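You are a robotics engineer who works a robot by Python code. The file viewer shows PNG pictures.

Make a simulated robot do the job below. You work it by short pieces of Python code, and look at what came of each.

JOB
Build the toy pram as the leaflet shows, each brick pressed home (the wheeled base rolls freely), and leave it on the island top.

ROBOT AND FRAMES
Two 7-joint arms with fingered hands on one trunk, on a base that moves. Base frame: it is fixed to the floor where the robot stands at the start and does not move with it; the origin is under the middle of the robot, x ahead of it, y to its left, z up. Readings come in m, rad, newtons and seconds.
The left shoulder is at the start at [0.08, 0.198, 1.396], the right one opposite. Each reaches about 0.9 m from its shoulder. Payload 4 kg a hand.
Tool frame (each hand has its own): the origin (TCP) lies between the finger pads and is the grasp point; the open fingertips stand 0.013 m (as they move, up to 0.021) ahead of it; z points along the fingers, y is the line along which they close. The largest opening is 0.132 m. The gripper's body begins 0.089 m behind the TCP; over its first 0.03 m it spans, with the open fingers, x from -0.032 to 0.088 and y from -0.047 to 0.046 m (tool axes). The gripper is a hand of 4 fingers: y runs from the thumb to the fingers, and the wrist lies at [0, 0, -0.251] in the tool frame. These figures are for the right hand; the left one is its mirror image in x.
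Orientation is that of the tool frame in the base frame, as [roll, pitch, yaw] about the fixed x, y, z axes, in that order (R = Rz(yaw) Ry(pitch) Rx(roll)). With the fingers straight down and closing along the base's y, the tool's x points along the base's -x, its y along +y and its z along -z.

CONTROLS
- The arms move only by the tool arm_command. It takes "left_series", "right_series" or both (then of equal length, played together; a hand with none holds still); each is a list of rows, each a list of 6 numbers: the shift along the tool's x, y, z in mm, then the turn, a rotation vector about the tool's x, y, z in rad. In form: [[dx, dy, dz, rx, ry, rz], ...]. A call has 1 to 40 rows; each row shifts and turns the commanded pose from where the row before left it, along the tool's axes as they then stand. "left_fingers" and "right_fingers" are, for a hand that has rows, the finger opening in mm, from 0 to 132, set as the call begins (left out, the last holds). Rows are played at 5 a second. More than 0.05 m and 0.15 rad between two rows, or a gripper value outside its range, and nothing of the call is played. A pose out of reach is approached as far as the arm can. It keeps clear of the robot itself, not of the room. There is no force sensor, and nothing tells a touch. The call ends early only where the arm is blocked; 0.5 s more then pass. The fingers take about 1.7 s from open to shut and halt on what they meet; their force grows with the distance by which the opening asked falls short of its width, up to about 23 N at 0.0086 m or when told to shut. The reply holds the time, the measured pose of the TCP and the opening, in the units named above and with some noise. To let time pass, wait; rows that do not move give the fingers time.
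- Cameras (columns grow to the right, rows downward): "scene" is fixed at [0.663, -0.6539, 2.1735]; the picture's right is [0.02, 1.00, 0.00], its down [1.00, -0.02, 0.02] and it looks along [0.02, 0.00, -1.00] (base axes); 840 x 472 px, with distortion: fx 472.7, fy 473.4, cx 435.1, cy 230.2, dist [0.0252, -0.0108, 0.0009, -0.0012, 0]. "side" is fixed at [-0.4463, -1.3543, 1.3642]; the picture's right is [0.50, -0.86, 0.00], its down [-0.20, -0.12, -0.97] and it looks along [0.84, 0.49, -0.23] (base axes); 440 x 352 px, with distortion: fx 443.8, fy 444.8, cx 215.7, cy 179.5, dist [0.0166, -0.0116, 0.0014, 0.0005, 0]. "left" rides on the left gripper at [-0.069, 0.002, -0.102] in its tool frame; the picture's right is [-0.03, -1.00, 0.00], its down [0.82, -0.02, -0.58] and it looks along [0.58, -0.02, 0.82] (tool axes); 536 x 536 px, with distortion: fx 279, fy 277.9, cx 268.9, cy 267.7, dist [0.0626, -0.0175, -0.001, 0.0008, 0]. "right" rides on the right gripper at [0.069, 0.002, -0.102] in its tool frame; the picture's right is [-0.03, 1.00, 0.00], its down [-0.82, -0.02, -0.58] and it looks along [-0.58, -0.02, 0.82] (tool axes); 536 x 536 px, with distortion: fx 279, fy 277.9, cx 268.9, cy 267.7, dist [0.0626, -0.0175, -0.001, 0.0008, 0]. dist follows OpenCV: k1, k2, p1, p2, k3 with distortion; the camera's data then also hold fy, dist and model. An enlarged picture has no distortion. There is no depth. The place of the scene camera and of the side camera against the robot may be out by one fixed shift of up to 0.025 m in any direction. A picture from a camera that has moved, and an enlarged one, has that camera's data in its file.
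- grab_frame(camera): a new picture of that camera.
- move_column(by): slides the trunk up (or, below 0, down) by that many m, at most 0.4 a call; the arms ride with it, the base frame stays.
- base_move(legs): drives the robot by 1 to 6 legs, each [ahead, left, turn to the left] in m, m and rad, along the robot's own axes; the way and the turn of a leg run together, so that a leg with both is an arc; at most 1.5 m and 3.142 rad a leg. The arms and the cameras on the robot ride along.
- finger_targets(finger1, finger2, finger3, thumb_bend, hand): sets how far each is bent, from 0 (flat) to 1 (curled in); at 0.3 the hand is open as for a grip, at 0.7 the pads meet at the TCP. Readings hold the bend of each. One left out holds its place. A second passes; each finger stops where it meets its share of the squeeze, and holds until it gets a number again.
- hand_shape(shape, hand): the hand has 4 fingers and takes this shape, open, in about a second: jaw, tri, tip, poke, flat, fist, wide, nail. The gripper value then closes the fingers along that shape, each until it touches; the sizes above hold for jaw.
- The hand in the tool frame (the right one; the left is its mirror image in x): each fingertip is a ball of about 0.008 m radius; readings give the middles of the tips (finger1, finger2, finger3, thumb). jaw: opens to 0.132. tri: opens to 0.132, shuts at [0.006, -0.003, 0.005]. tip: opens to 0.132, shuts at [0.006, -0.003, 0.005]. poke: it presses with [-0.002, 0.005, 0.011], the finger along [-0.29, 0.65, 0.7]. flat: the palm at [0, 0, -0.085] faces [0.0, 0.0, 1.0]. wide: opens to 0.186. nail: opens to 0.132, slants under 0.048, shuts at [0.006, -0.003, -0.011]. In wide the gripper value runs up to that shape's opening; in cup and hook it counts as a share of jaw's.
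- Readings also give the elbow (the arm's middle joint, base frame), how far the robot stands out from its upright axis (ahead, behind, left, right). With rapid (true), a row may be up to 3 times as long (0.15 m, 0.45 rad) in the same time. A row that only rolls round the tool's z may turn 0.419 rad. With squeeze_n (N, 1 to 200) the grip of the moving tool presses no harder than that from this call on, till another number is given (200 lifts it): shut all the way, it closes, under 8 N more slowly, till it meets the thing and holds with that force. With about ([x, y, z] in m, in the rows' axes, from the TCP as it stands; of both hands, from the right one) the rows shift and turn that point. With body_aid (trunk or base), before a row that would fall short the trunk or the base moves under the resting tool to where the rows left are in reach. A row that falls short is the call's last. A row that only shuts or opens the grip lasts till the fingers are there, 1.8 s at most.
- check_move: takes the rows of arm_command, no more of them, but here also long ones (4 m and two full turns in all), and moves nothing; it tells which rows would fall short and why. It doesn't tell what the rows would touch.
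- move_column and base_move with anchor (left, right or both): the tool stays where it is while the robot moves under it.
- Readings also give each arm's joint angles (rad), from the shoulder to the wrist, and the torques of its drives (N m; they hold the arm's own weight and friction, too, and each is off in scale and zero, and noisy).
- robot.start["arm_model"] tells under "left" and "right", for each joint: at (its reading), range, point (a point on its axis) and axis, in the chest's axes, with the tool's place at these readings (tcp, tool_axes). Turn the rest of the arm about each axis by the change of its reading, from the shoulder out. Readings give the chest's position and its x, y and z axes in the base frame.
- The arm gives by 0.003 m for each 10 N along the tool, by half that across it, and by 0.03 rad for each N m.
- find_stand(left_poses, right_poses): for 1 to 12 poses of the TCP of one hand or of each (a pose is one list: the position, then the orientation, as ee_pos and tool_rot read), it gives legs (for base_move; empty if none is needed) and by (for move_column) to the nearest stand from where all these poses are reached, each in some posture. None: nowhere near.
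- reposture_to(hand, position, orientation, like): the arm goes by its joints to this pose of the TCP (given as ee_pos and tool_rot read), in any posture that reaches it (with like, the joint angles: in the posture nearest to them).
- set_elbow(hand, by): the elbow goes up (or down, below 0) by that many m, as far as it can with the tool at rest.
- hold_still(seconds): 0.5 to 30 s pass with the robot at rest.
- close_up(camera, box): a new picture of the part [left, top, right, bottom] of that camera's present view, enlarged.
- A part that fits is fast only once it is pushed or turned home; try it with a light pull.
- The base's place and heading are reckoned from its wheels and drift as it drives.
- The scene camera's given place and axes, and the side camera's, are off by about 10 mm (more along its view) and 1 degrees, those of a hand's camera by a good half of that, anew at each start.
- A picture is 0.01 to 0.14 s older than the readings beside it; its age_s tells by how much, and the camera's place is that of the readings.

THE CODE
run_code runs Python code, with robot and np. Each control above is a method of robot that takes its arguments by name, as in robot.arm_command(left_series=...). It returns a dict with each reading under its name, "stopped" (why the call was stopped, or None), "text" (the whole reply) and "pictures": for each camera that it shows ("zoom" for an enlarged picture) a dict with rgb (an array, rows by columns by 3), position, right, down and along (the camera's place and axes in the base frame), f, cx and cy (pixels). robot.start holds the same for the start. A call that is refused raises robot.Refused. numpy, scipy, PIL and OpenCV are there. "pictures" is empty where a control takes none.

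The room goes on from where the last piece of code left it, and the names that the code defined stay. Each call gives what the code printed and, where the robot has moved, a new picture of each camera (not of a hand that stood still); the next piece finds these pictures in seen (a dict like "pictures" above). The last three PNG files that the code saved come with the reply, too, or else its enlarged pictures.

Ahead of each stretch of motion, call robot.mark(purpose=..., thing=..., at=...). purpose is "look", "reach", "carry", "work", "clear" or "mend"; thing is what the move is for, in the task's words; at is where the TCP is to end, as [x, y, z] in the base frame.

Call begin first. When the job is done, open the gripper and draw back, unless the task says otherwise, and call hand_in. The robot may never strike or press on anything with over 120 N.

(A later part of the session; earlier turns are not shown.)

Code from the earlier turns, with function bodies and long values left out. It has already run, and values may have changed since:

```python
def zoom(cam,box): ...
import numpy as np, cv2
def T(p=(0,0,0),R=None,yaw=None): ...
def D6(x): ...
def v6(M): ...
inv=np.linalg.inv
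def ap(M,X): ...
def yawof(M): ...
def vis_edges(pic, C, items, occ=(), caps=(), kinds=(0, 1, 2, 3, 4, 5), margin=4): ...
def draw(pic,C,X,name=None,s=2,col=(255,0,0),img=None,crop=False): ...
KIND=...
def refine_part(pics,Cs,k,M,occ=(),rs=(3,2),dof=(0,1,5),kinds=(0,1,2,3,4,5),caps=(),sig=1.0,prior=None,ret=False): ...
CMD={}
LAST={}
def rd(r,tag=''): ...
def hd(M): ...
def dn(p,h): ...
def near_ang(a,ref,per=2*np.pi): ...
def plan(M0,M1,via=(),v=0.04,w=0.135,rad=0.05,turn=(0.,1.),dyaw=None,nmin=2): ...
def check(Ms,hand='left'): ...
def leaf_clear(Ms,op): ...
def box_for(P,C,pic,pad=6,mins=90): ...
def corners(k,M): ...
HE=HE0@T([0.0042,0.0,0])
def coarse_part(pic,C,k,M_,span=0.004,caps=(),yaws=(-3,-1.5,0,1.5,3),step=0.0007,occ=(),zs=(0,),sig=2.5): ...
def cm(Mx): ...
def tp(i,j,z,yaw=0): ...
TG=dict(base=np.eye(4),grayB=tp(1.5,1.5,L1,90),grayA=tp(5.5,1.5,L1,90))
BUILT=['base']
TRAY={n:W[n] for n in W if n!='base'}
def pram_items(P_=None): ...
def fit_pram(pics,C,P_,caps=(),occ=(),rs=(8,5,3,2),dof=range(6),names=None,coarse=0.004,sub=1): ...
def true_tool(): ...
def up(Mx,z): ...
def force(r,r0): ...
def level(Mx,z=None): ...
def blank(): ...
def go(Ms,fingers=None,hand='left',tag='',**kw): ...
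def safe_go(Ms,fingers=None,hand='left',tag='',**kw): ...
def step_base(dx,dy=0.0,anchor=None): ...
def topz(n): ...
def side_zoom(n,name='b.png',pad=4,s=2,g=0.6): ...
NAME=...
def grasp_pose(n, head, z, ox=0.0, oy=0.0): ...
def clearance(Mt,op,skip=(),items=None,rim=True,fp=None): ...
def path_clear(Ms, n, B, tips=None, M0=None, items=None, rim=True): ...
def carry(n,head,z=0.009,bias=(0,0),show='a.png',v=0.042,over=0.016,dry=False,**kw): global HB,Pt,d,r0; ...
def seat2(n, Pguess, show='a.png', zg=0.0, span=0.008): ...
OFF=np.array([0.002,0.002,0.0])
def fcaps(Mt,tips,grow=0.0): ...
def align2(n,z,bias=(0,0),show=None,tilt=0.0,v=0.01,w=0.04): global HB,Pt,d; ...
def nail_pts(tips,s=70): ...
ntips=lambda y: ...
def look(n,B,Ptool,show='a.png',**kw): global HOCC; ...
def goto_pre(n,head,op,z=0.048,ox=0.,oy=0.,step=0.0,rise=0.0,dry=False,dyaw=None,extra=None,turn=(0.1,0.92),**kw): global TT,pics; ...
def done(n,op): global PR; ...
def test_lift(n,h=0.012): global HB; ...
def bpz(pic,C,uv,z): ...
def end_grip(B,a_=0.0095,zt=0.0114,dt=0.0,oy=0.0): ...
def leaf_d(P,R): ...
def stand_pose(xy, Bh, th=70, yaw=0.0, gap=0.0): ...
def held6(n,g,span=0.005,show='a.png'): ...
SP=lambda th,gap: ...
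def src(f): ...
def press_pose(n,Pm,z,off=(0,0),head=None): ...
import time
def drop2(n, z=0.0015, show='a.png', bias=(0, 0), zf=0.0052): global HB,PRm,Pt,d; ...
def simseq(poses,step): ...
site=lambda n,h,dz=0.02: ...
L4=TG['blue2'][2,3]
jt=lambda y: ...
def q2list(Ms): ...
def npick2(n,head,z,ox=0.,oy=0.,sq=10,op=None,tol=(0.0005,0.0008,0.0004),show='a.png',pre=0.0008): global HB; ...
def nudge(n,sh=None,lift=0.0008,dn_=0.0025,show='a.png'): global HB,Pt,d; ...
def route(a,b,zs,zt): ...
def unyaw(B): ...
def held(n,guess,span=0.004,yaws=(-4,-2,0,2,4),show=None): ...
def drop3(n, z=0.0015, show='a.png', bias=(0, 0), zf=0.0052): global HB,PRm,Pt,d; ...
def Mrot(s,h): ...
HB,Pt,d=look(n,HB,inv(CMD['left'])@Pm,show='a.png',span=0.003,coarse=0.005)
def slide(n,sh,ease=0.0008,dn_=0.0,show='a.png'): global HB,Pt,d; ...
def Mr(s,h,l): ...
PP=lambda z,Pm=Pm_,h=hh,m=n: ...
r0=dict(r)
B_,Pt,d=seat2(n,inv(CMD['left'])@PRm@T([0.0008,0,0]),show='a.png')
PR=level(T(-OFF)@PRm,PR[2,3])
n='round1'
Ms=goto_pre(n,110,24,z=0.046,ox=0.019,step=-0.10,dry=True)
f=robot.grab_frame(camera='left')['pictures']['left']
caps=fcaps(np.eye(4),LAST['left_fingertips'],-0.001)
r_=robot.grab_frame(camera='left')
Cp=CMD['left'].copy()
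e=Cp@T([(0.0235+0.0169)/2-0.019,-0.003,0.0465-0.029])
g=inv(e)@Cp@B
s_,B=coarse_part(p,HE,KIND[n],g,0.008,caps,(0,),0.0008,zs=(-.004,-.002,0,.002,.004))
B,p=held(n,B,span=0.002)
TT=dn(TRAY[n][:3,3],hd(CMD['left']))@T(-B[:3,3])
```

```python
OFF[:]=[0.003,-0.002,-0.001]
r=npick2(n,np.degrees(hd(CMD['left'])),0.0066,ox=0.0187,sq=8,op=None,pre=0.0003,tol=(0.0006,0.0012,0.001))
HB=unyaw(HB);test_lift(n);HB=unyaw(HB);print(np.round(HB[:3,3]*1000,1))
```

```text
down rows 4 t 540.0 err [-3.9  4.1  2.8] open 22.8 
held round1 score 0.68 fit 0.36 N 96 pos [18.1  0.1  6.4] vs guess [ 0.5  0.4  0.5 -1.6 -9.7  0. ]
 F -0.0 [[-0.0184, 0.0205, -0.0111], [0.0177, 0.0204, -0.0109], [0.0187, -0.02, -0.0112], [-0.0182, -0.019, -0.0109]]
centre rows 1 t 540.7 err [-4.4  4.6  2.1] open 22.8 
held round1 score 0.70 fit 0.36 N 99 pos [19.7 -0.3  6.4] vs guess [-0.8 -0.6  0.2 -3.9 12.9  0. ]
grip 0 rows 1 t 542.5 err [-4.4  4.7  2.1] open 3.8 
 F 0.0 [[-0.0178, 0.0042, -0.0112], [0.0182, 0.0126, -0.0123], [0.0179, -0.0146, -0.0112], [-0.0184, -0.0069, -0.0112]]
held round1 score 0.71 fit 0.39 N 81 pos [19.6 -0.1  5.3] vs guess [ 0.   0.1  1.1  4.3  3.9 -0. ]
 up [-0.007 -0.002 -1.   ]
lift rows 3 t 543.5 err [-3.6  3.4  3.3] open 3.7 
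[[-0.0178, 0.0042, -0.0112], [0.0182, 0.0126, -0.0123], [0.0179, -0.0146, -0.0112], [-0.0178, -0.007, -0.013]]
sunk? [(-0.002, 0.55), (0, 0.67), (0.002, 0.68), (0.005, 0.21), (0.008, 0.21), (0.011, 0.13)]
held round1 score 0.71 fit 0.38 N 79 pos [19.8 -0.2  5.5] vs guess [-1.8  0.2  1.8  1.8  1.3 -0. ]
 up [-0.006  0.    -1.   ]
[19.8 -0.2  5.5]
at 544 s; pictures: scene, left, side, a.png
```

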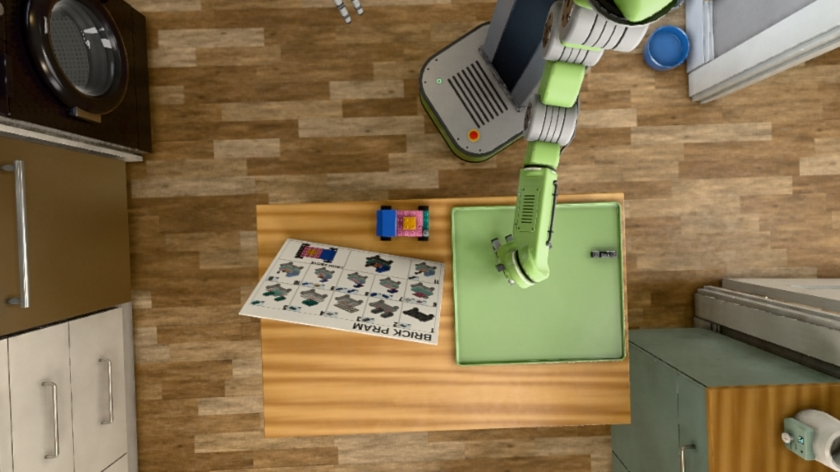

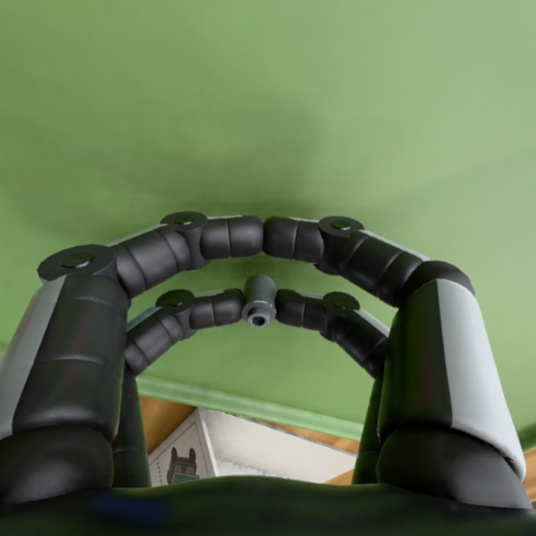

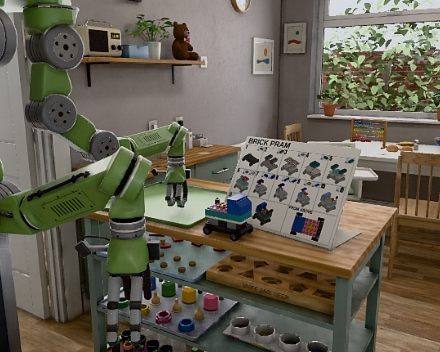

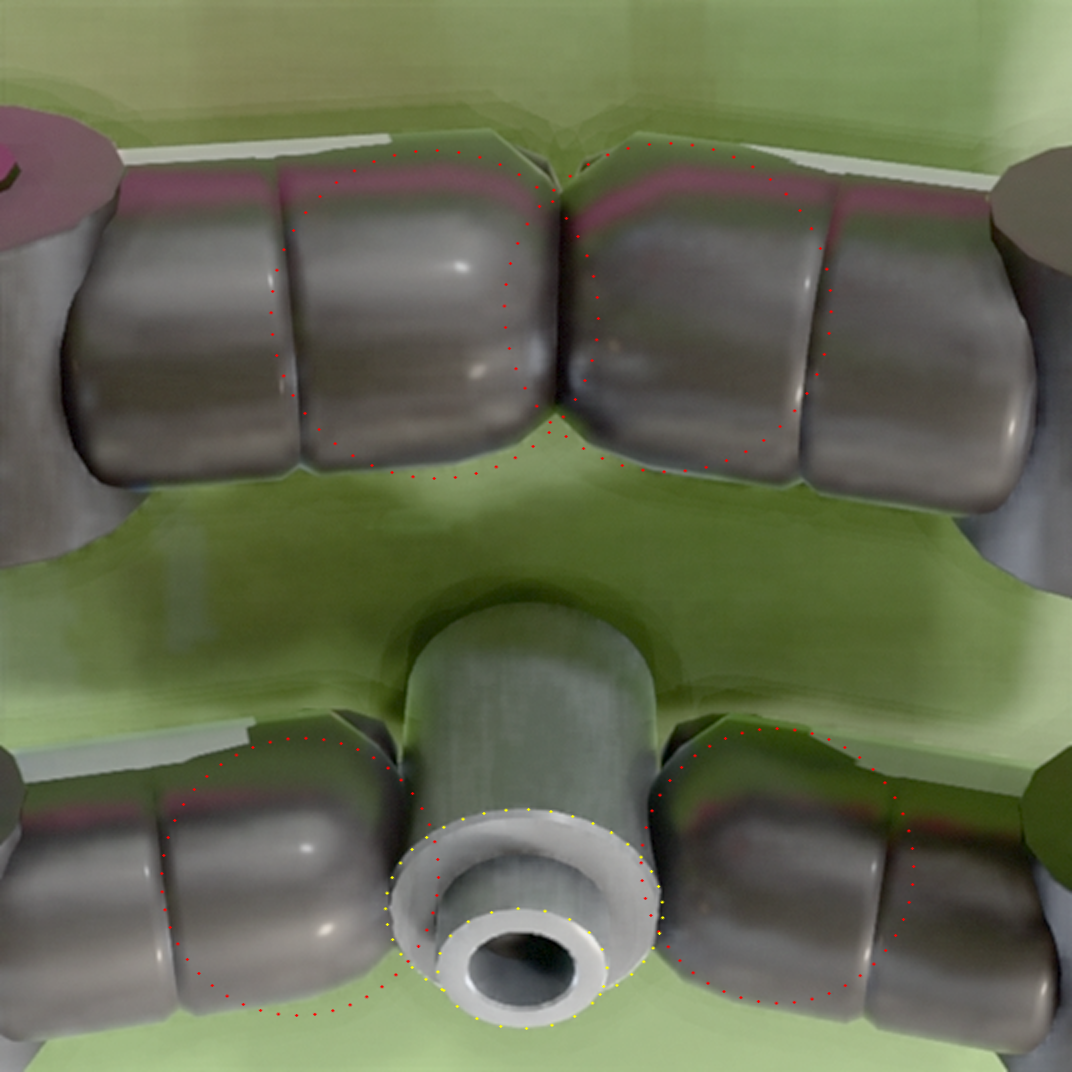

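```python
r=robot.hold_still(seconds=0.8);rd(r,'hold');HB,p=held(n,HB,span=0.002);print(np.round(HB[:3,2],3))
TG[n]=tp(7,3,L4);dl=np.radians(110)-hd(PR@TG[n]@inv(HB));TG[n]=TG[n]@T(yaw=dl)
CUSTOM=lambda a,b,zs,zt:[[a[0],a[1]+0.004,zs],[0.70,-0.60,0.985],[b[0]-0.004,b[1]-0.005,zt]]
Ms=carry(n,110,z=0.015,bias=(0.004,0.001),dry=True,over=-0.012,v=0.036);print(check(Ms,'left')[:60],q2list(Ms));print(np.round([m[:3,3] for m in Ms],3))
it={m:PR@TG[m] for m in BUILT}
for y in (0.013,0.017,0.019): print(y,clearance(PR@T([0,0,0.0028])@TG[n]@inv(HB),0,items=it,rim=False,fp=nail_pts(ntips(y))))
blank()
```

```text
held round1 score 0.70 fit 0.43 N 80 pos [19.7 -0.2  5.5] vs guess [-0.  -0.   0.  -0.2 -0.8 -0. ]
[-0.007 -0.    -1.   ]
scene pram: score 0.69 fit 0.25/2136 [ 0.6669 -0.7498  0.9025] 85.68
rows 10 leaflet 0.098 q2 -0.36 heading 109.8
 gaps []
every row is in reach
left fingertips at the last pose, as n [-0.16 -0.2  -0.25 -0.3  -0.33 -0.35 -0.36 -0.36 -0.33 -0.32]
[[ 0.776 -0.49   0.905]
 [ 0.77  -0.499  0.922]
 [ 0.753 -0.523  0.941]
 [ 0.735 -0.549  0.956]
 [ 0.717 -0.575  0.97 ]
 [ 0.697 -0.602  0.981]
 [ 0.676 -0.629  0.987]
 [ 0.653 -0.655  0.988]
 [ 0.643 -0.67   0.98 ]
 [ 0.643 -0.672  0.973]]
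0.013 {'teal1': 4.8, 'pink': 2.9, 'round2': 5.0}
0.017 {'teal1': 4.6, 'pink': 3.8, 'round2': 3.0}
0.019 {'teal1': 4.6, 'pink': 5.1, 'round2': 2.4}
at 544 s; pictures: scene, side, n.png
```

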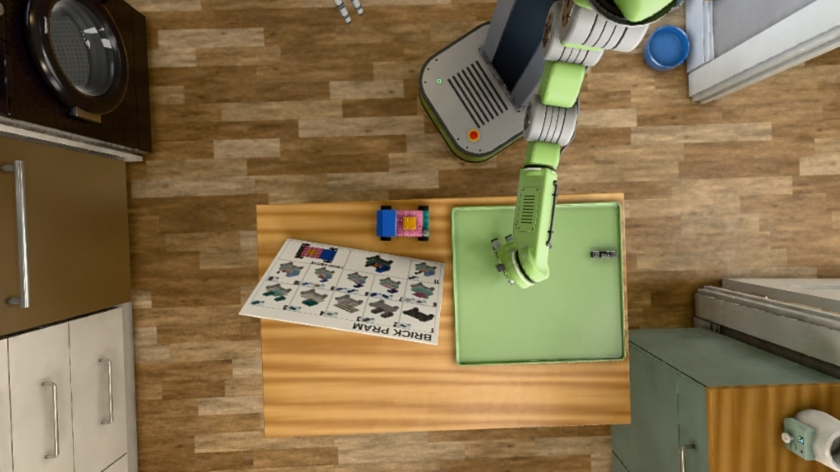

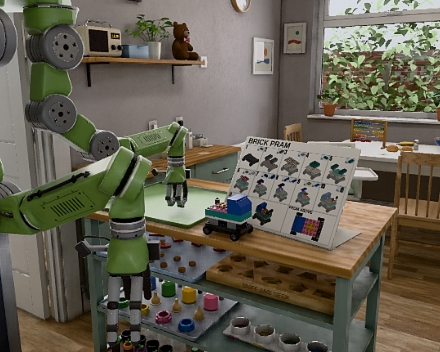

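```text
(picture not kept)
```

```python
TG[n]=TG[n]@T(yaw=np.radians(3))
r=carry(n,113,z=0.015,bias=(0.004,0.001),over=-0.012,v=0.036);CUSTOM=None;print(np.round(d*1000,2),np.round(HB[:3,2],3),r['left_fingertips'])
```

```text
scene pram: score 0.68 fit 0.24/2103 [ 0.6669 -0.7498  0.9025] 85.69
rows 10 leaflet 0.098 q2 -0.36 heading 112.8
 gaps []
hover round1 rows 10 t 547.4 err [-2.6  4.4  3.5] open 3.7 
held round1 score 0.56 fit 0.28 N 82 pos [19.6 -0.2  5.3] vs guess [-0.1  0.   0.1 -2.3  2.8 -0. ]
pram 0.50 fit 0.48/1811 sd [0.21 0.06 0.09] | OFF mm [ 5.97  1.68 15.21] mrad [ 4.5 -3.6 -3.5]
   JOINT mm [ 5.37  1.34 14.26] mrad [ 5.4 -6.9 -4.1]
 true-cmd [-3.4  3.8  0.8]
[ 5.67  1.51 14.74  4.95 -5.27 -3.77] [-0.001 -0.002 -1.   ] [[-0.0178, 0.0042, -0.0112], [0.0182, 0.0126, -0.0123], [0.0179, -0.0146, -0.0112], [-0.0178, -0.007, -0.013]]
at 547 s; pictures: scene, left, side, a.png
```

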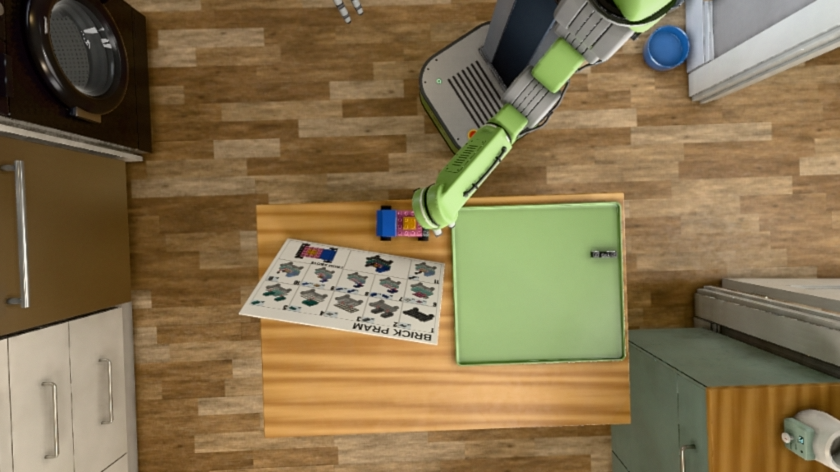

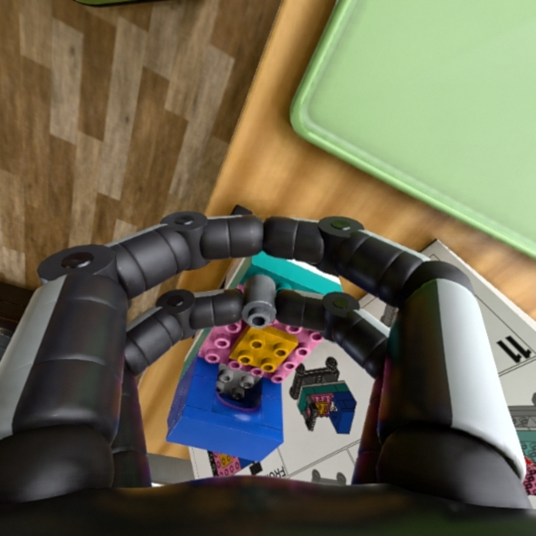

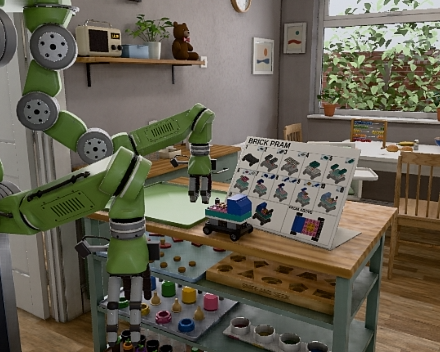

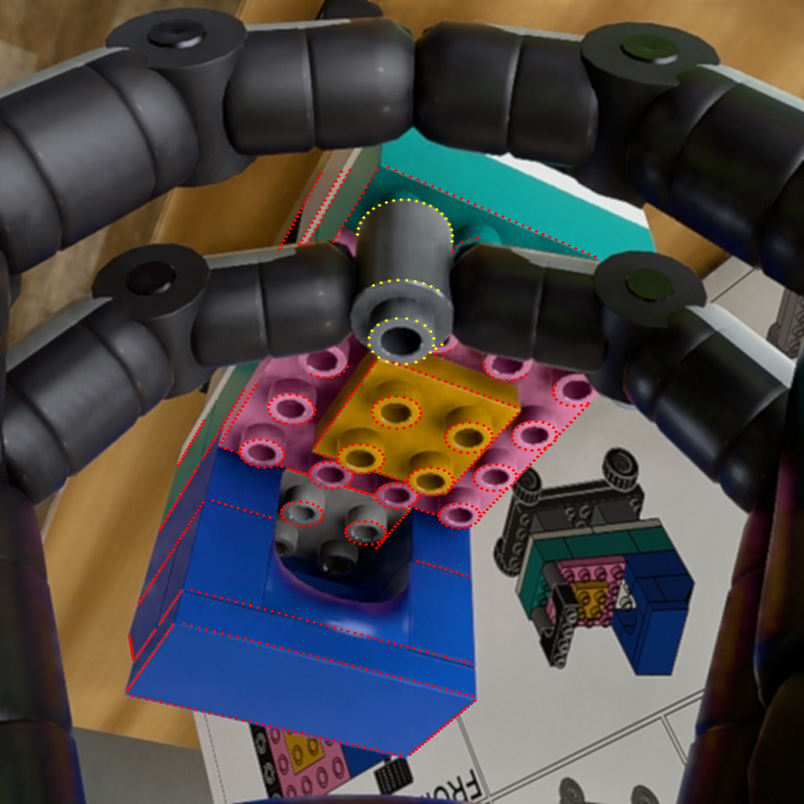

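```python
r=align2(n,0.0056,bias=(0.0011,0.0003),tilt=0.5,show='a.png');print(np.round(d*1000,2),r['left_fingertips'],force(r,r0))
```

```text
align rows 2 t 548.2 err [-3.3  3.9  2.8] open 3.7 
held round1 score 0.65 fit 0.32 N 82 pos [19.7 -0.2  5.3] vs guess [-0.1  0.   0.2  1.  -4.   0. ]
pram 0.54 fit 0.47/1867 sd [0.19 0.06 0.08] | OFF mm [1.61 1.65 6.37] mrad [ 3.3 -6.7 -3.2]
   JOINT mm [1.07 1.33 5.64] mrad [ 4.3 -2.5 -4.1]
[ 1.34  1.49  6.    3.8  -4.6  -3.64] [[-0.0178, 0.0042, -0.0112], [0.0182, 0.0126, -0.0123], [0.0179, -0.0146, -0.0112], [-0.0178, -0.007, -0.013]] -0.2
at 548 s; pictures: scene, left, side, a.png
```

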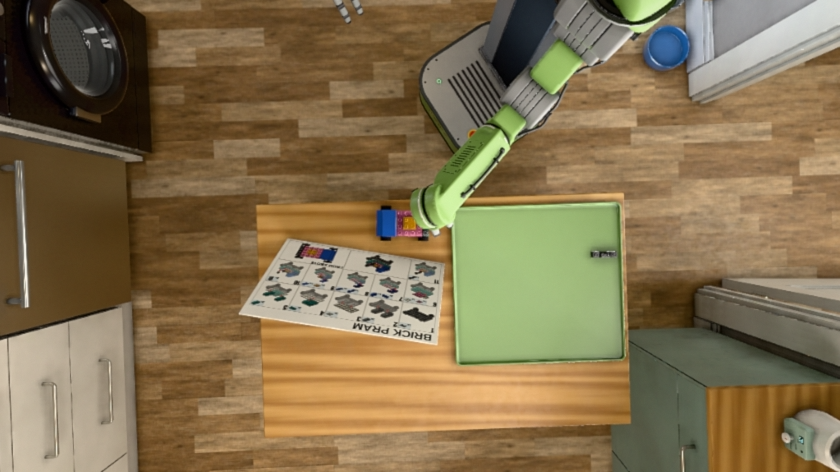

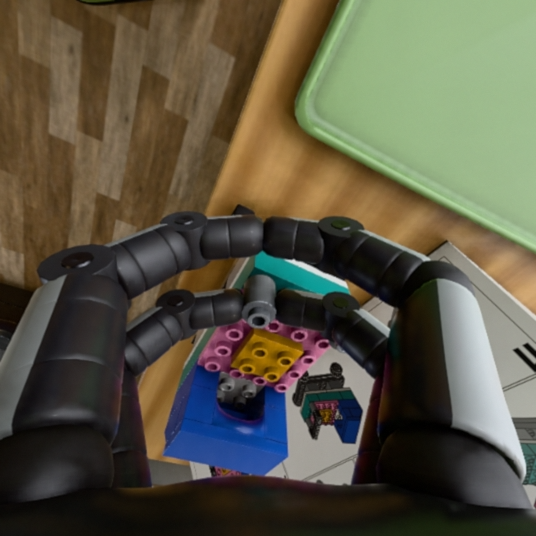

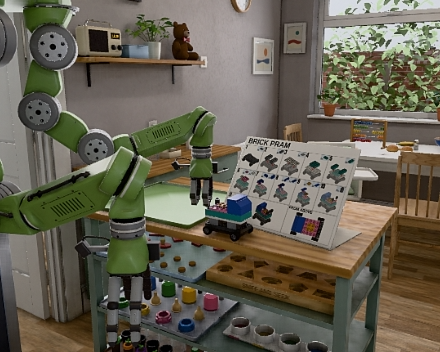

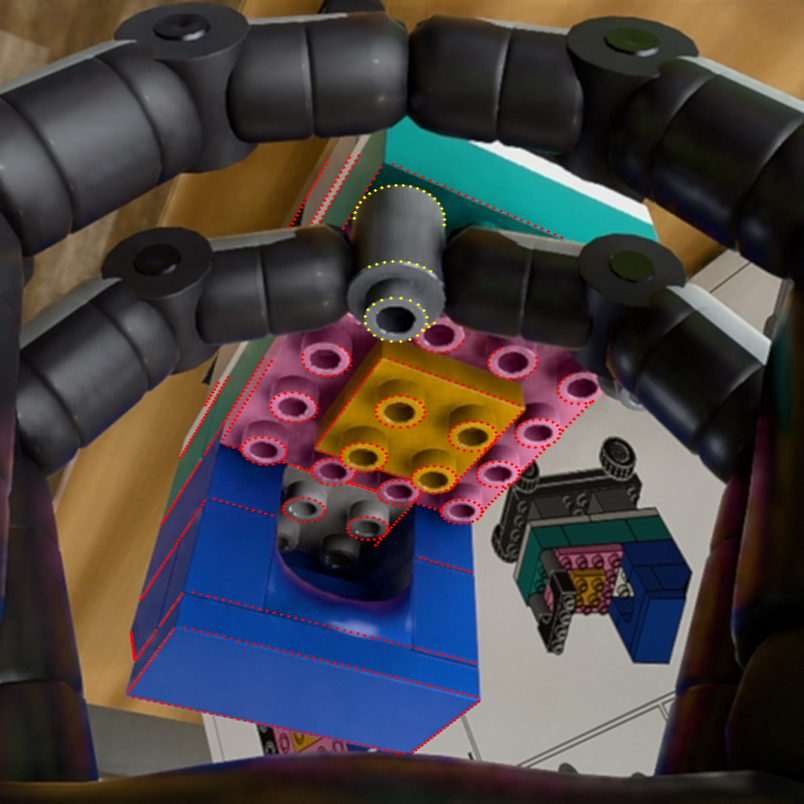

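```python
r=align2(n,0.0049,bias=(0.0002,0.0002),tilt=0.0,show='a.png');print(np.round(d*1000,2),r['left_fingertips'],force(r,r0))
```

```text
align rows 2 t 548.8 err [-3.8  4.1  2.3] open 3.7 
held round1 score 0.64 fit 0.30 N 80 pos [19.7 -0.2  5.4] vs guess [-0.1 -0.  -0.  -0.9  1.2  0. ]
pram 0.55 fit 0.50/1835 sd [0.19 0.06 0.08] | OFF mm [-0.22  0.39  5.05] mrad [ 6.8 -3.  -3.4]
   JOINT mm [-0.85  0.05  4.17] mrad [ 7.6 -4.9 -4.8]
[-0.54  0.22  4.61  7.21 -3.97 -4.12] [[-0.0178, 0.0042, -0.0112], [0.0182, 0.0126, -0.0123], [0.0179, -0.0146, -0.0112], [-0.0178, -0.007, -0.013]] -0.9
at 549 s; pictures: scene, side, a.png
```

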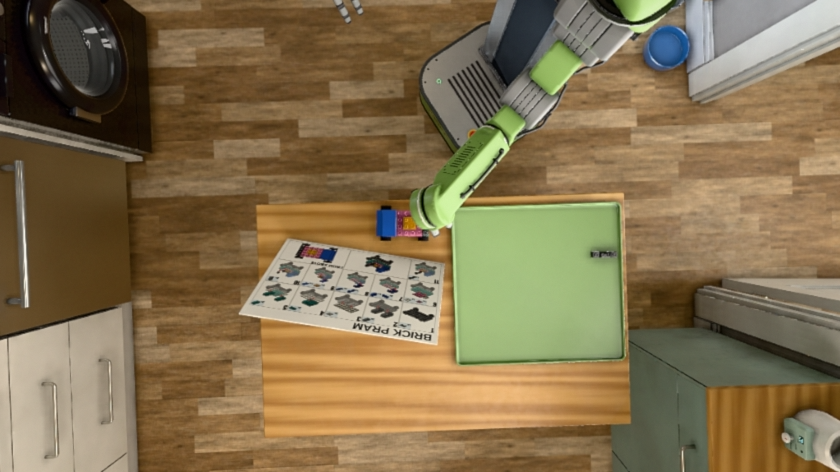

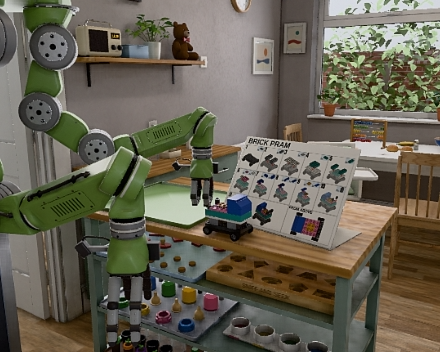

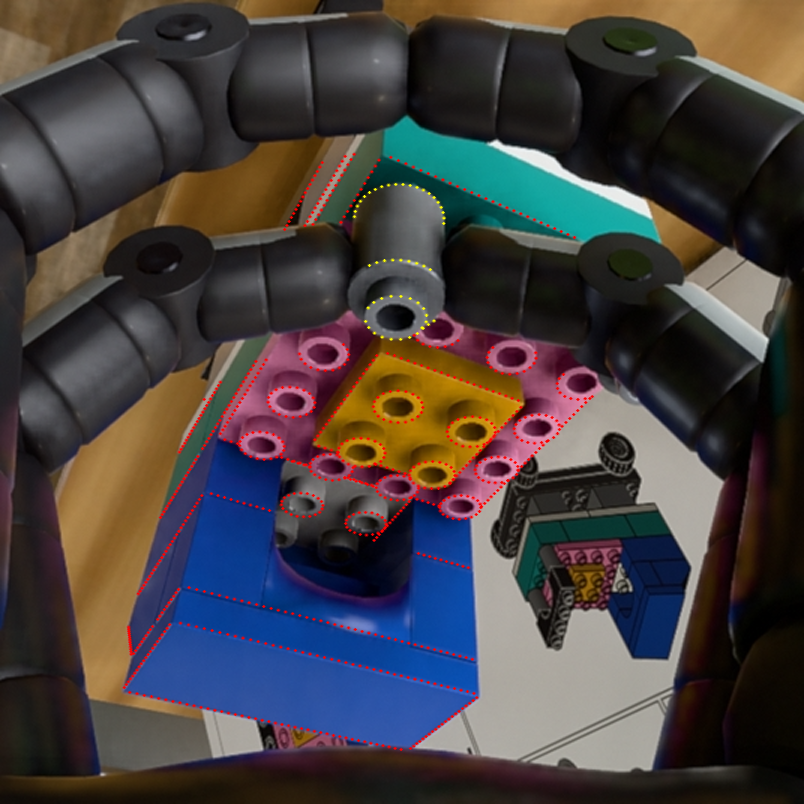

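```python
Cp=CMD['left'].copy();PRm=Cp@Pt;s=PRm[:3,:3]@[0.0001,-0.0003,0]
r=go([T(s)@Cp,T(s+[0,0,-0.0012])@Cp,T(s+[0,0,-0.0028])@Cp],tag='set down')
HB,Pt,d=look(n,HB,T([0,0,-0.0016])@Pt,show='a.png',coarse=0.0015);print(' F',force(r,r0),np.round(d*1000,2),r['left_fingertips']);print(' give/roll',np.round(v6(inv(PRm)@CMD['left']@Pt)*1000,1))
```

```text
set down rows 3 t 549.7 err [-3.4  4.6  4.4] open 3.8 
held round1 score 0.64 fit 0.34 N 78 pos [20.3 -0.2  5.1] vs guess [  0.4   0.1   0.5   2.9 -41.4   0. ]
pram 0.53 fit 0.48/1835 sd [0.19 0.06 0.08] | OFF mm [ 0.1  -0.12  3.42] mrad [-14.9  31.7  -3.4]
   JOINT mm [-0.81 -0.59  2.1 ] mrad [-12.6  26.4  -4.7]
 F 1.0 [ -0.36  -0.35   2.76 -13.71  29.05  -4.05] [[-0.0178, 0.0042, -0.0112], [0.0182, 0.0126, -0.0123], [0.0186, -0.0134, -0.0123], [-0.0178, -0.007, -0.013]]
 give/roll [-0.6  0.  -1.   1.3 -1.7 -0.1]
at 550 s; pictures: scene, side, a.png
```

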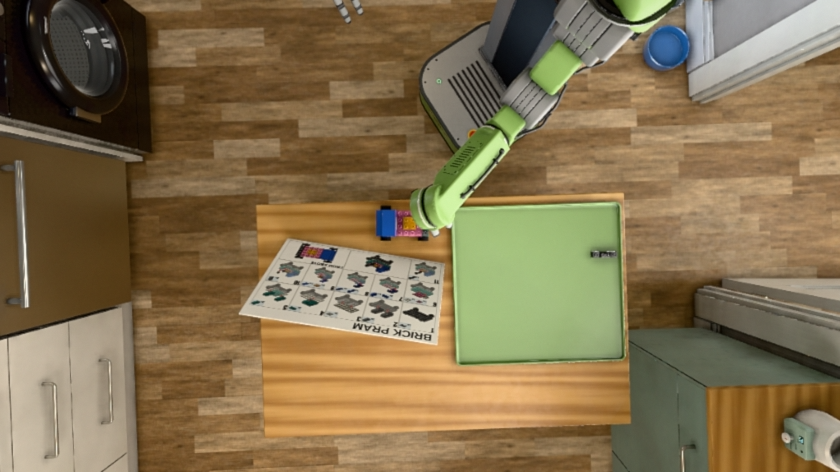

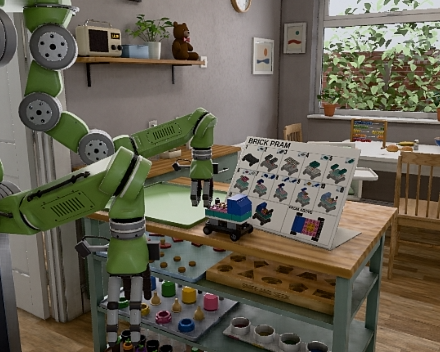

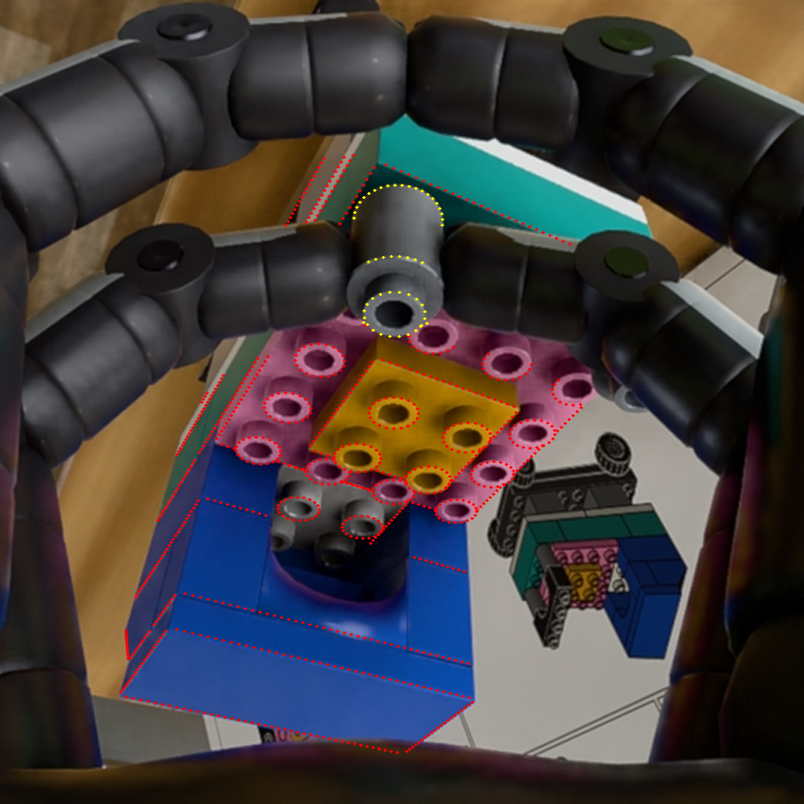

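```python
Cp=CMD['left'].copy();Pm=level(Cp@Pt,PRm[2,3]);h_=hd(Cp)
def ppr(z,Pm,h,m,x=0.0187):
    c=ap(Pm,TG[m][:3,3]);return dn([c[0],c[1],Pm[2,3]+topz(m)-0.001+z],h)@T([-x,0,0])
e=ppr(0.012,Pm,h_,n);print(np.round(v6(inv(Cp)@e)*1000,1))
r=go([up(Cp,0.0004)],fingers=20,tag='open',squeeze_n=200);print(r['left_fingertips'])
r=go([up(Cp,0.004),up(Cp,0.013),up(Cp,0.023),e],tag='rise');r0=dict(r)
B_,Pt,d=seat2(n,inv(CMD['left'])@Pm,show='a.png',zg=0.003);print(' rolled',np.round(v6(inv(Pm)@CMD['left']@Pt)*1000,1));PRm=level(CMD['left']@Pt)
```

```text
[  1.5  -0.3 -27.3  -1.2   3.1  -0. ]
open rows 1 t 550.8 err [-3.3  5.   3.8] open 19.0 
[[-0.0174, 0.0177, -0.0113], [0.0185, 0.0184, -0.0115], [0.0182, -0.0177, -0.0106], [-0.0182, -0.0182, -0.0121]]
rise rows 4 t 551.9 err [-3.   3.9  2. ] open 20.1 
 coarse 0.45
seat round1 pram 0.44/2190 part 0.35 0.61/63 off mm [1.5  0.76 3.73] mrad [-8.9 84.8 17.4]
 rolled [-1.   0.5 -1.  -4.8 -1.6 -1.8]
at 552 s; pictures: scene, left, side, a.png
```

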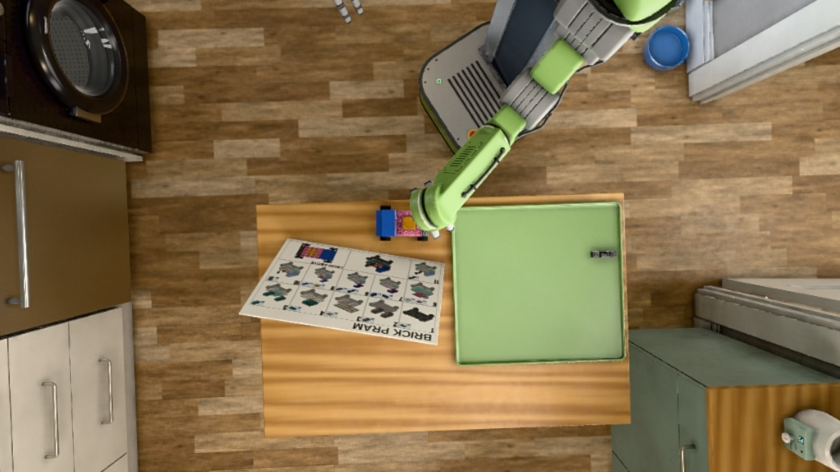

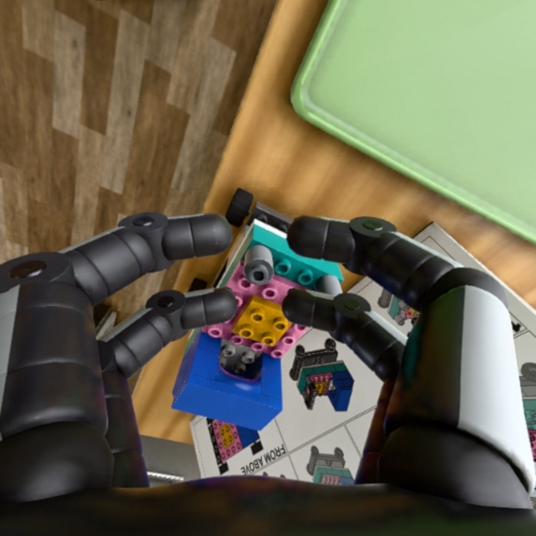

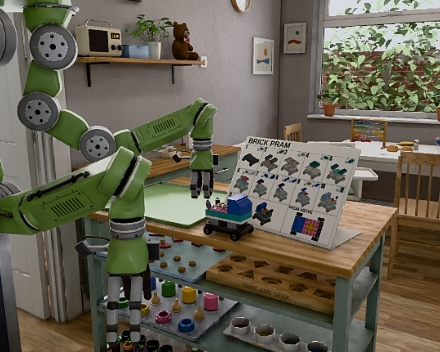

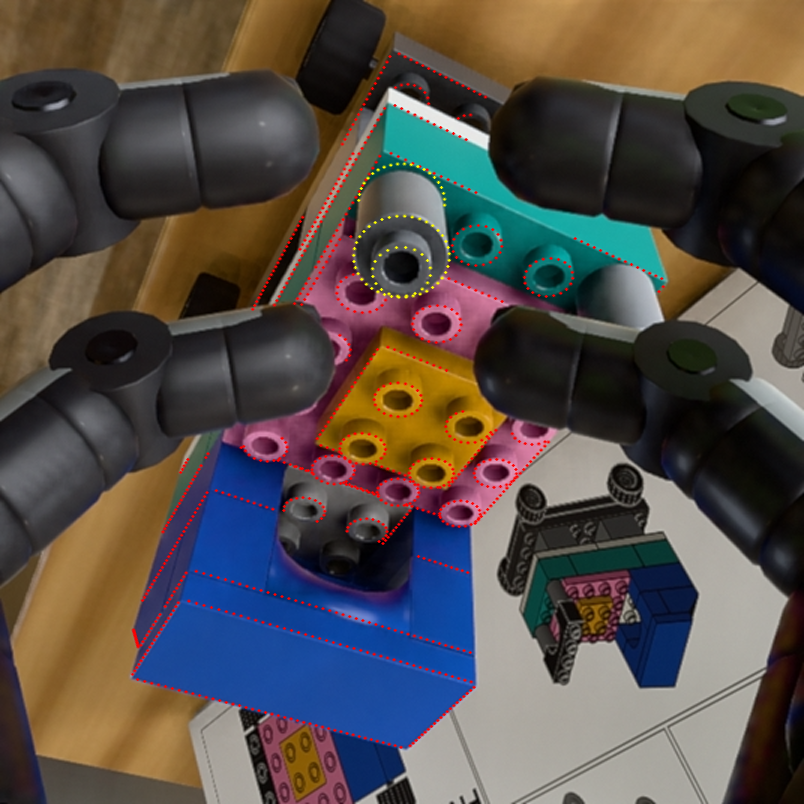

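```python
f=robot.grab_frame(camera='left')['pictures']['left'];p=zoom('left',[232,235,288,291]);caps=fcaps(np.eye(4),LAST['left_fingertips'],-0.0005)
occ=[(KIND[m],Pt@TG[m]) for m in BUILT];res=[]
for au in range(-4,21,4):
  for av in (-6,0,6):
    Rm=D6(np.array([0,0,0,np.radians(av),np.radians(au),0]));gg=Pt@T(TG[n][:3,3]+[0,0,0.003])@Rm
    s_,B=coarse_part(p,HE,KIND[n],gg,0.0012,caps,(0,),0.0004,occ,zs=(-.001,0,.001));res.append((s_,au,av,B))
res.sort(key=lambda x:-x[0]);print([(round(float(s),2),a,b) for s,a,b,_ in res[:6]])
for s_,au,av,B in res[:3]:
    B,e_,N_=refine_part([p],[HE],KIND[n],B,occ,rs=(8,5,4,3,2),dof=range(5),caps=caps);Q=inv(Pt)@B;print(round(e_,2),N_,np.round((Q[:3,3]-TG[n][:3,3])*1000,2),np.round(Q[:3,2],3))
X,Tn,K=vis_edges(p,HE,[(KIND[n],B)],occ,caps=caps);draw(p,HE,X,'a.png',1.6)
PR=level(T(-OFF)@PRm,PR[2,3]);side_zoom(n,s=2.4,pad=4)
```

```text
[(0.58, 8, 0), (0.54, 12, 0), (0.48, 12, -6), (0.47, 8, -6), (0.46, 4, -6), (0.45, 4, 0)]
0.61 83 [0.15 0.66 3.35] [0.154 0.014 0.988]
0.44 102 [-0.75 -0.27  2.9 ] [0.178 0.052 0.983]
0.36 97 [-0.74 -0.27  2.92] [0.178 0.051 0.983]
at 552 s; pictures: a.png, b.png
```

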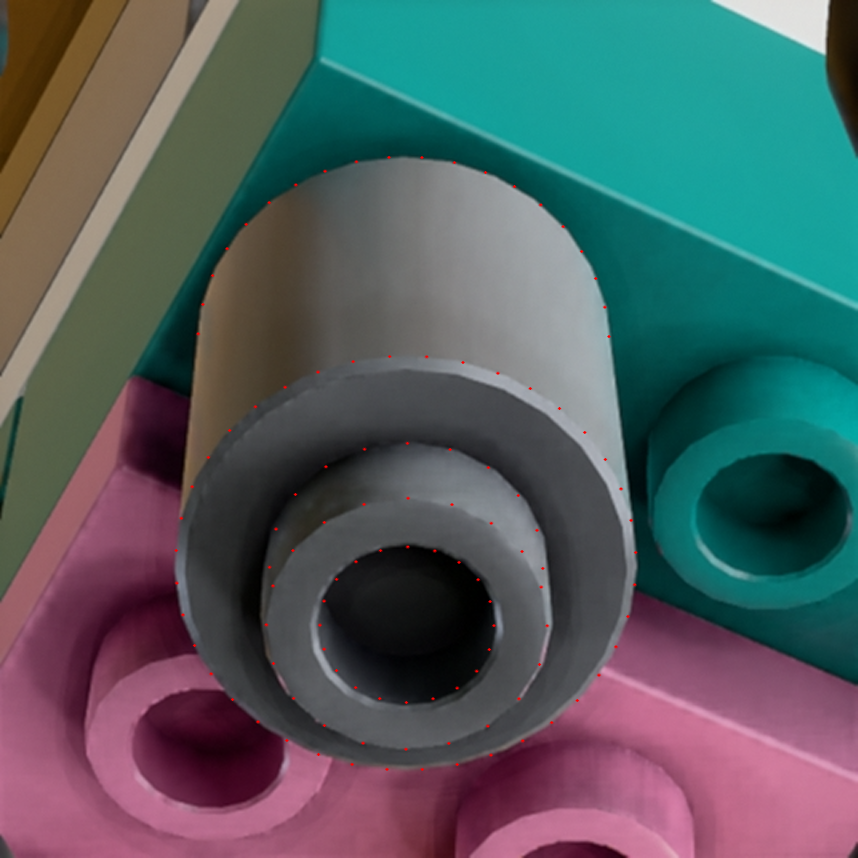

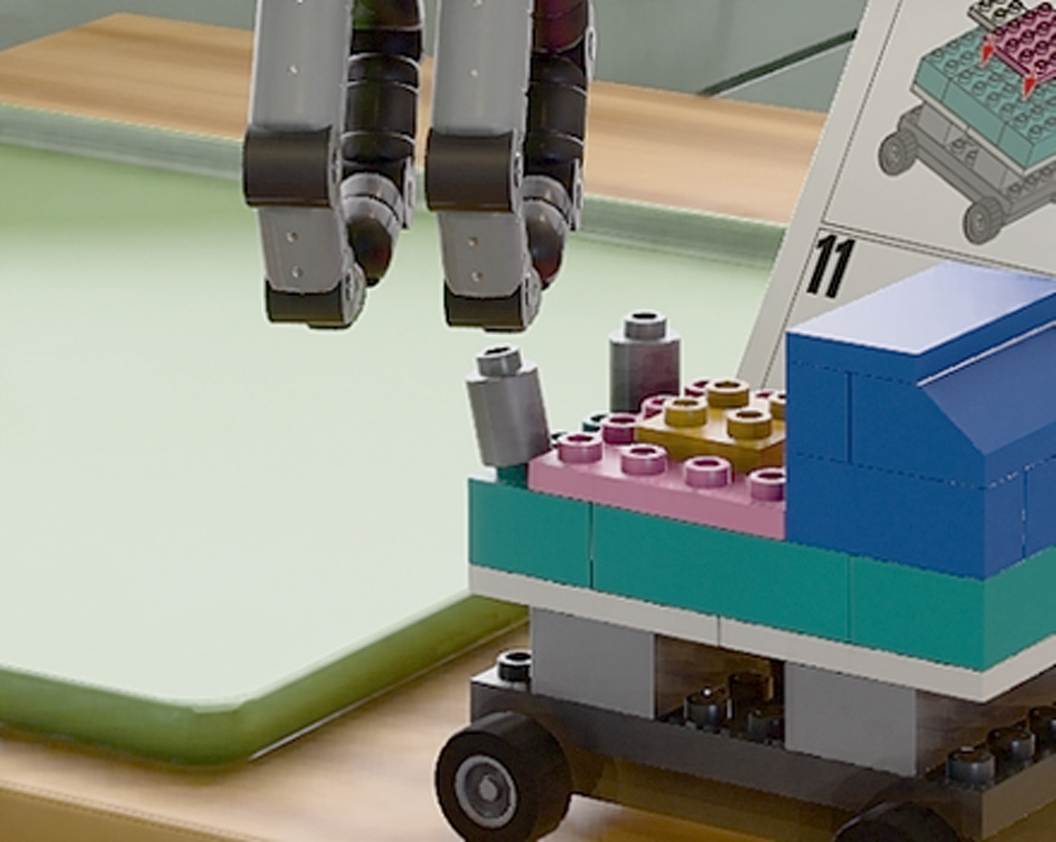

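```python
RB=inv(Pt)@B   # leaning round in the pram frame
Cp=CMD['left'].copy();h0=hd(Cp);h1=near_ang(yawof(PRm),np.radians(175),np.pi/2)
cw=ap(PRm,TG[n][:3,3]+[0.0018,0.0005,0]);c0=ap(Cp,np.array([[0.0187,0,0]]))[0]
def Pq(s,z): 
    c=c0+(cw-c0)*s;return dn([c[0],c[1],z],h0+(h1-h0)*s)@T([-0.0187,0,0])
zg=cw[2]+0.0033+0.0113;z0=Cp[2,3];print(z0-zg,np.degrees(h1))
Ms=[Pq(s,z0) for s in (0.08,0.2,0.32,0.44,0.56,0.68,0.8,0.91,0.98)]+[Pq(1,z0-0.004),Pq(1,zg+0.008),Pq(1,zg)]
it={**{m:PR@TG[m] for m in BUILT},n:PR@RB};print(check(Ms,'left')[:40],q2list(Ms),path_clear(Ms,None,None,tips=ntips(0.02),items=it))
print('home',clearance(T(-OFF)@up(Pq(1,zg),-0.0045)@T([0,0,0]),0,items={m:PR@TG[m] for m in BUILT},rim=False,fp=nail_pts(ntips(0.013))),clearance(T(-OFF)@up(Pq(1,zg),-0.0035),0,items={m:PR@TG[m] for m in BUILT},rim=False,fp=nail_pts(ntips(0.017))))
```

```text
0.020885900086049625 175.8074724966856
every row is in reach
left fingertips at [-0.28 -0.28 -0.27 -0.25 -0.24 -0.22 -0.21 -0.19 -0.18 -0.17 -0.16 -0.15] [(11, {'round1': 4.3, 'pink': 4.0})]
home {'pink': 0.8, 'yellow': 5.6} {'pink': 0.5, 'yellow': 5.0}
at 552 s; pictures: scene, side
```

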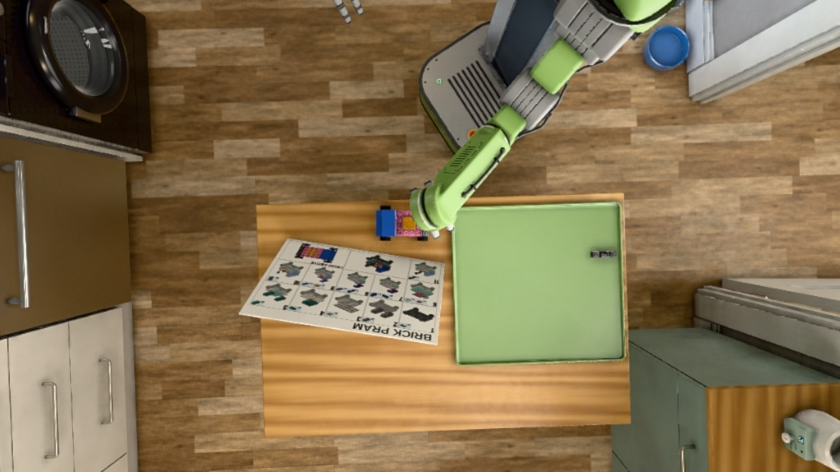

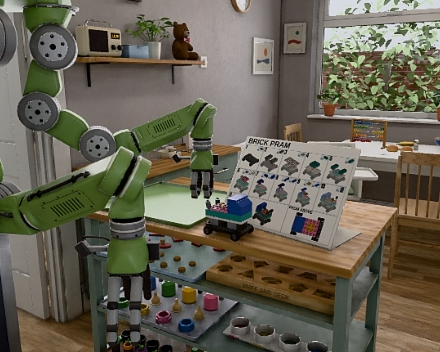

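```python
robot.mark(purpose='mend',thing=NAME[n],at=[float(v) for v in Pq(1,zg+0.001)[:3,3]])
r=go(Ms[:10],fingers=25,tag='turn');r0=dict(r)
def see_round(n,Pg,RB,show='a.png',coarse=0.004):
    f=robot.grab_frame(camera='left')['pictures']['left'];caps=fcaps(np.eye(4),LAST['left_fingertips'],-0.0005)
    allc=np.vstack([corners(k,M_) for k,M_ in pram_items(Pg)]);allc=allc[ap(inv(HE),allc)[:,2]>0.03]
    q=zoom('left',box_for(allc,HE,f,pad=12));P_,e,N,sd=fit_pram([q],HE,Pg,caps,[(KIND[n],Pg@RB)],coarse=coarse,rs=(8,5,3,2))
    p=zoom('left',box_for(corners(KIND[n],P_@RB),HE,f,pad=12));occ=pram_items(P_)
    s_,B=coarse_part(p,HE,KIND[n],P_@RB,0.0012,caps,(0,),0.0004,occ,zs=(-.001,0,.001));B,e2,N2=refine_part([p],[HE],KIND[n],B,occ,rs=(8,5,4,3,2),dof=range(5),caps=caps);Q=inv(P_)@B
    print('pram %.2f/%d round %.2f %.2f/%d'%(e,N,s_,e2,N2),'off',np.round((Q[:3,3]-TG[n][:3,3])*1000,2),'up',np.round(Q[:3,2],3),'in tool',np.round(B[:3,3]*1000,1))
    X,Tn,K=vis_edges(q,HE,occ,[(KIND[n],B)],caps,kinds=(0,2));img=draw(q,HE,X,None,1.5)
    X,Tn,K=vis_edges(q,HE,[(KIND[n],B)],occ,caps);draw(q,HE,X,show,1.5,(255,255,0),img);return B,P_
B,Pt=see_round(n,inv(CMD['left'])@PRm,RB);print('far pair over',np.round((ap(inv(Pt),np.array([[0.0187,0,0]]))[0]-TG[n][:3,3])*1000,1))
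```

```text
turn rows 10 t 554.1 err [-4.4  4.2  3.2] open 23.7 
pram 0.45/882 round 0.60 0.29/93 off [ 0.27 -1.19  2.31] up [0.183 0.058 0.981] in tool [20.7  1.9 28.3]
far pair over [ 2.4  0.9 30.6]
at 554 s; pictures: scene, left, side, a.png
```

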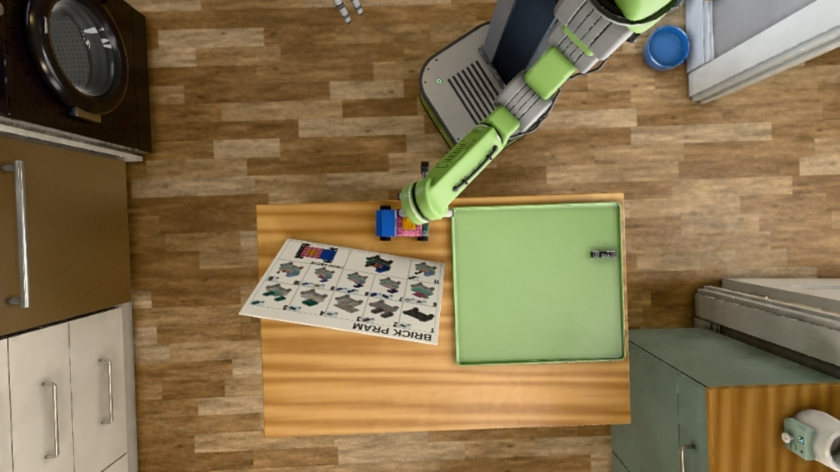

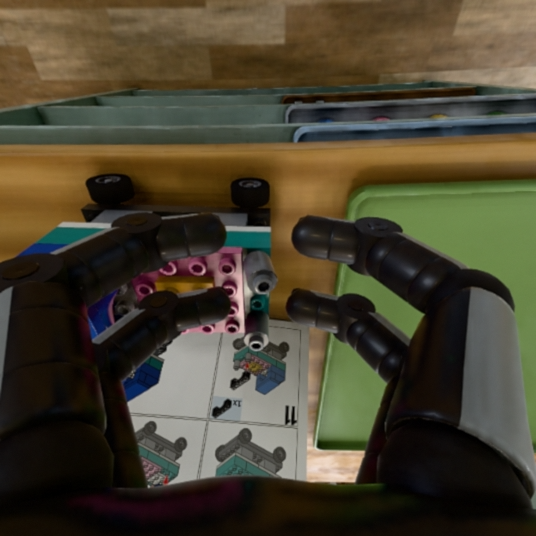

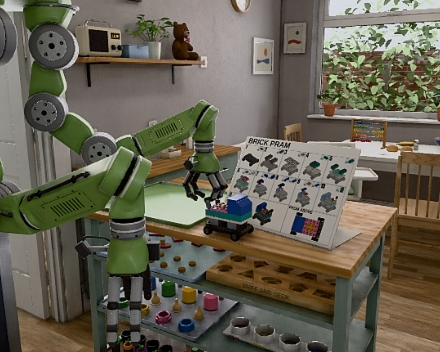

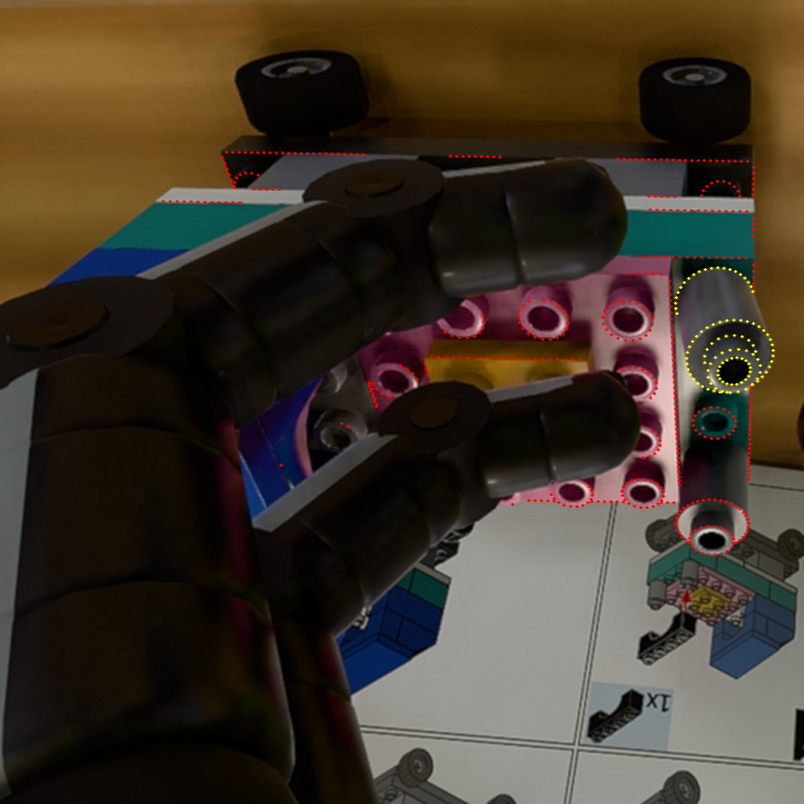

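```python
Cp=CMD['left'].copy();PRm=level(Cp@Pt);R_=PRm[:3,:3];dz=0.0159-0.0306
r=go([T(R_@[0,-0.0001,dz*0.5])@Cp,T(R_@[0,-0.0002,dz])@Cp,T(R_@[-0.0017,-0.0002,dz])@Cp],tag='down')
B,Pt=see_round(n,inv(CMD['left'])@PRm,inv(Pt)@B,coarse=0.002);print('far pair over',np.round((ap(inv(Pt),np.array([[0.0187,0,0]]))[0]-TG[n][:3,3])*1000,1),r['left_fingertips'])
```

```text
down rows 3 t 555.0 err [-2.4  3.4  3.9] open 23.7 
pram 0.41/887 round 0.62 0.25/92 off [ 0.29 -1.21  2.5 ] up [0.181 0.058 0.982] in tool [20.1 -0.9 13.9]
far pair over [-0.5  0.2 16.4] [[-0.0185, 0.0193, -0.0105], [0.0175, 0.021, -0.0108], [0.0178, -0.0196, -0.0115], [-0.0187, -0.0197, -0.0111]]
at 555 s; pictures: scene, left, side, a.png
```

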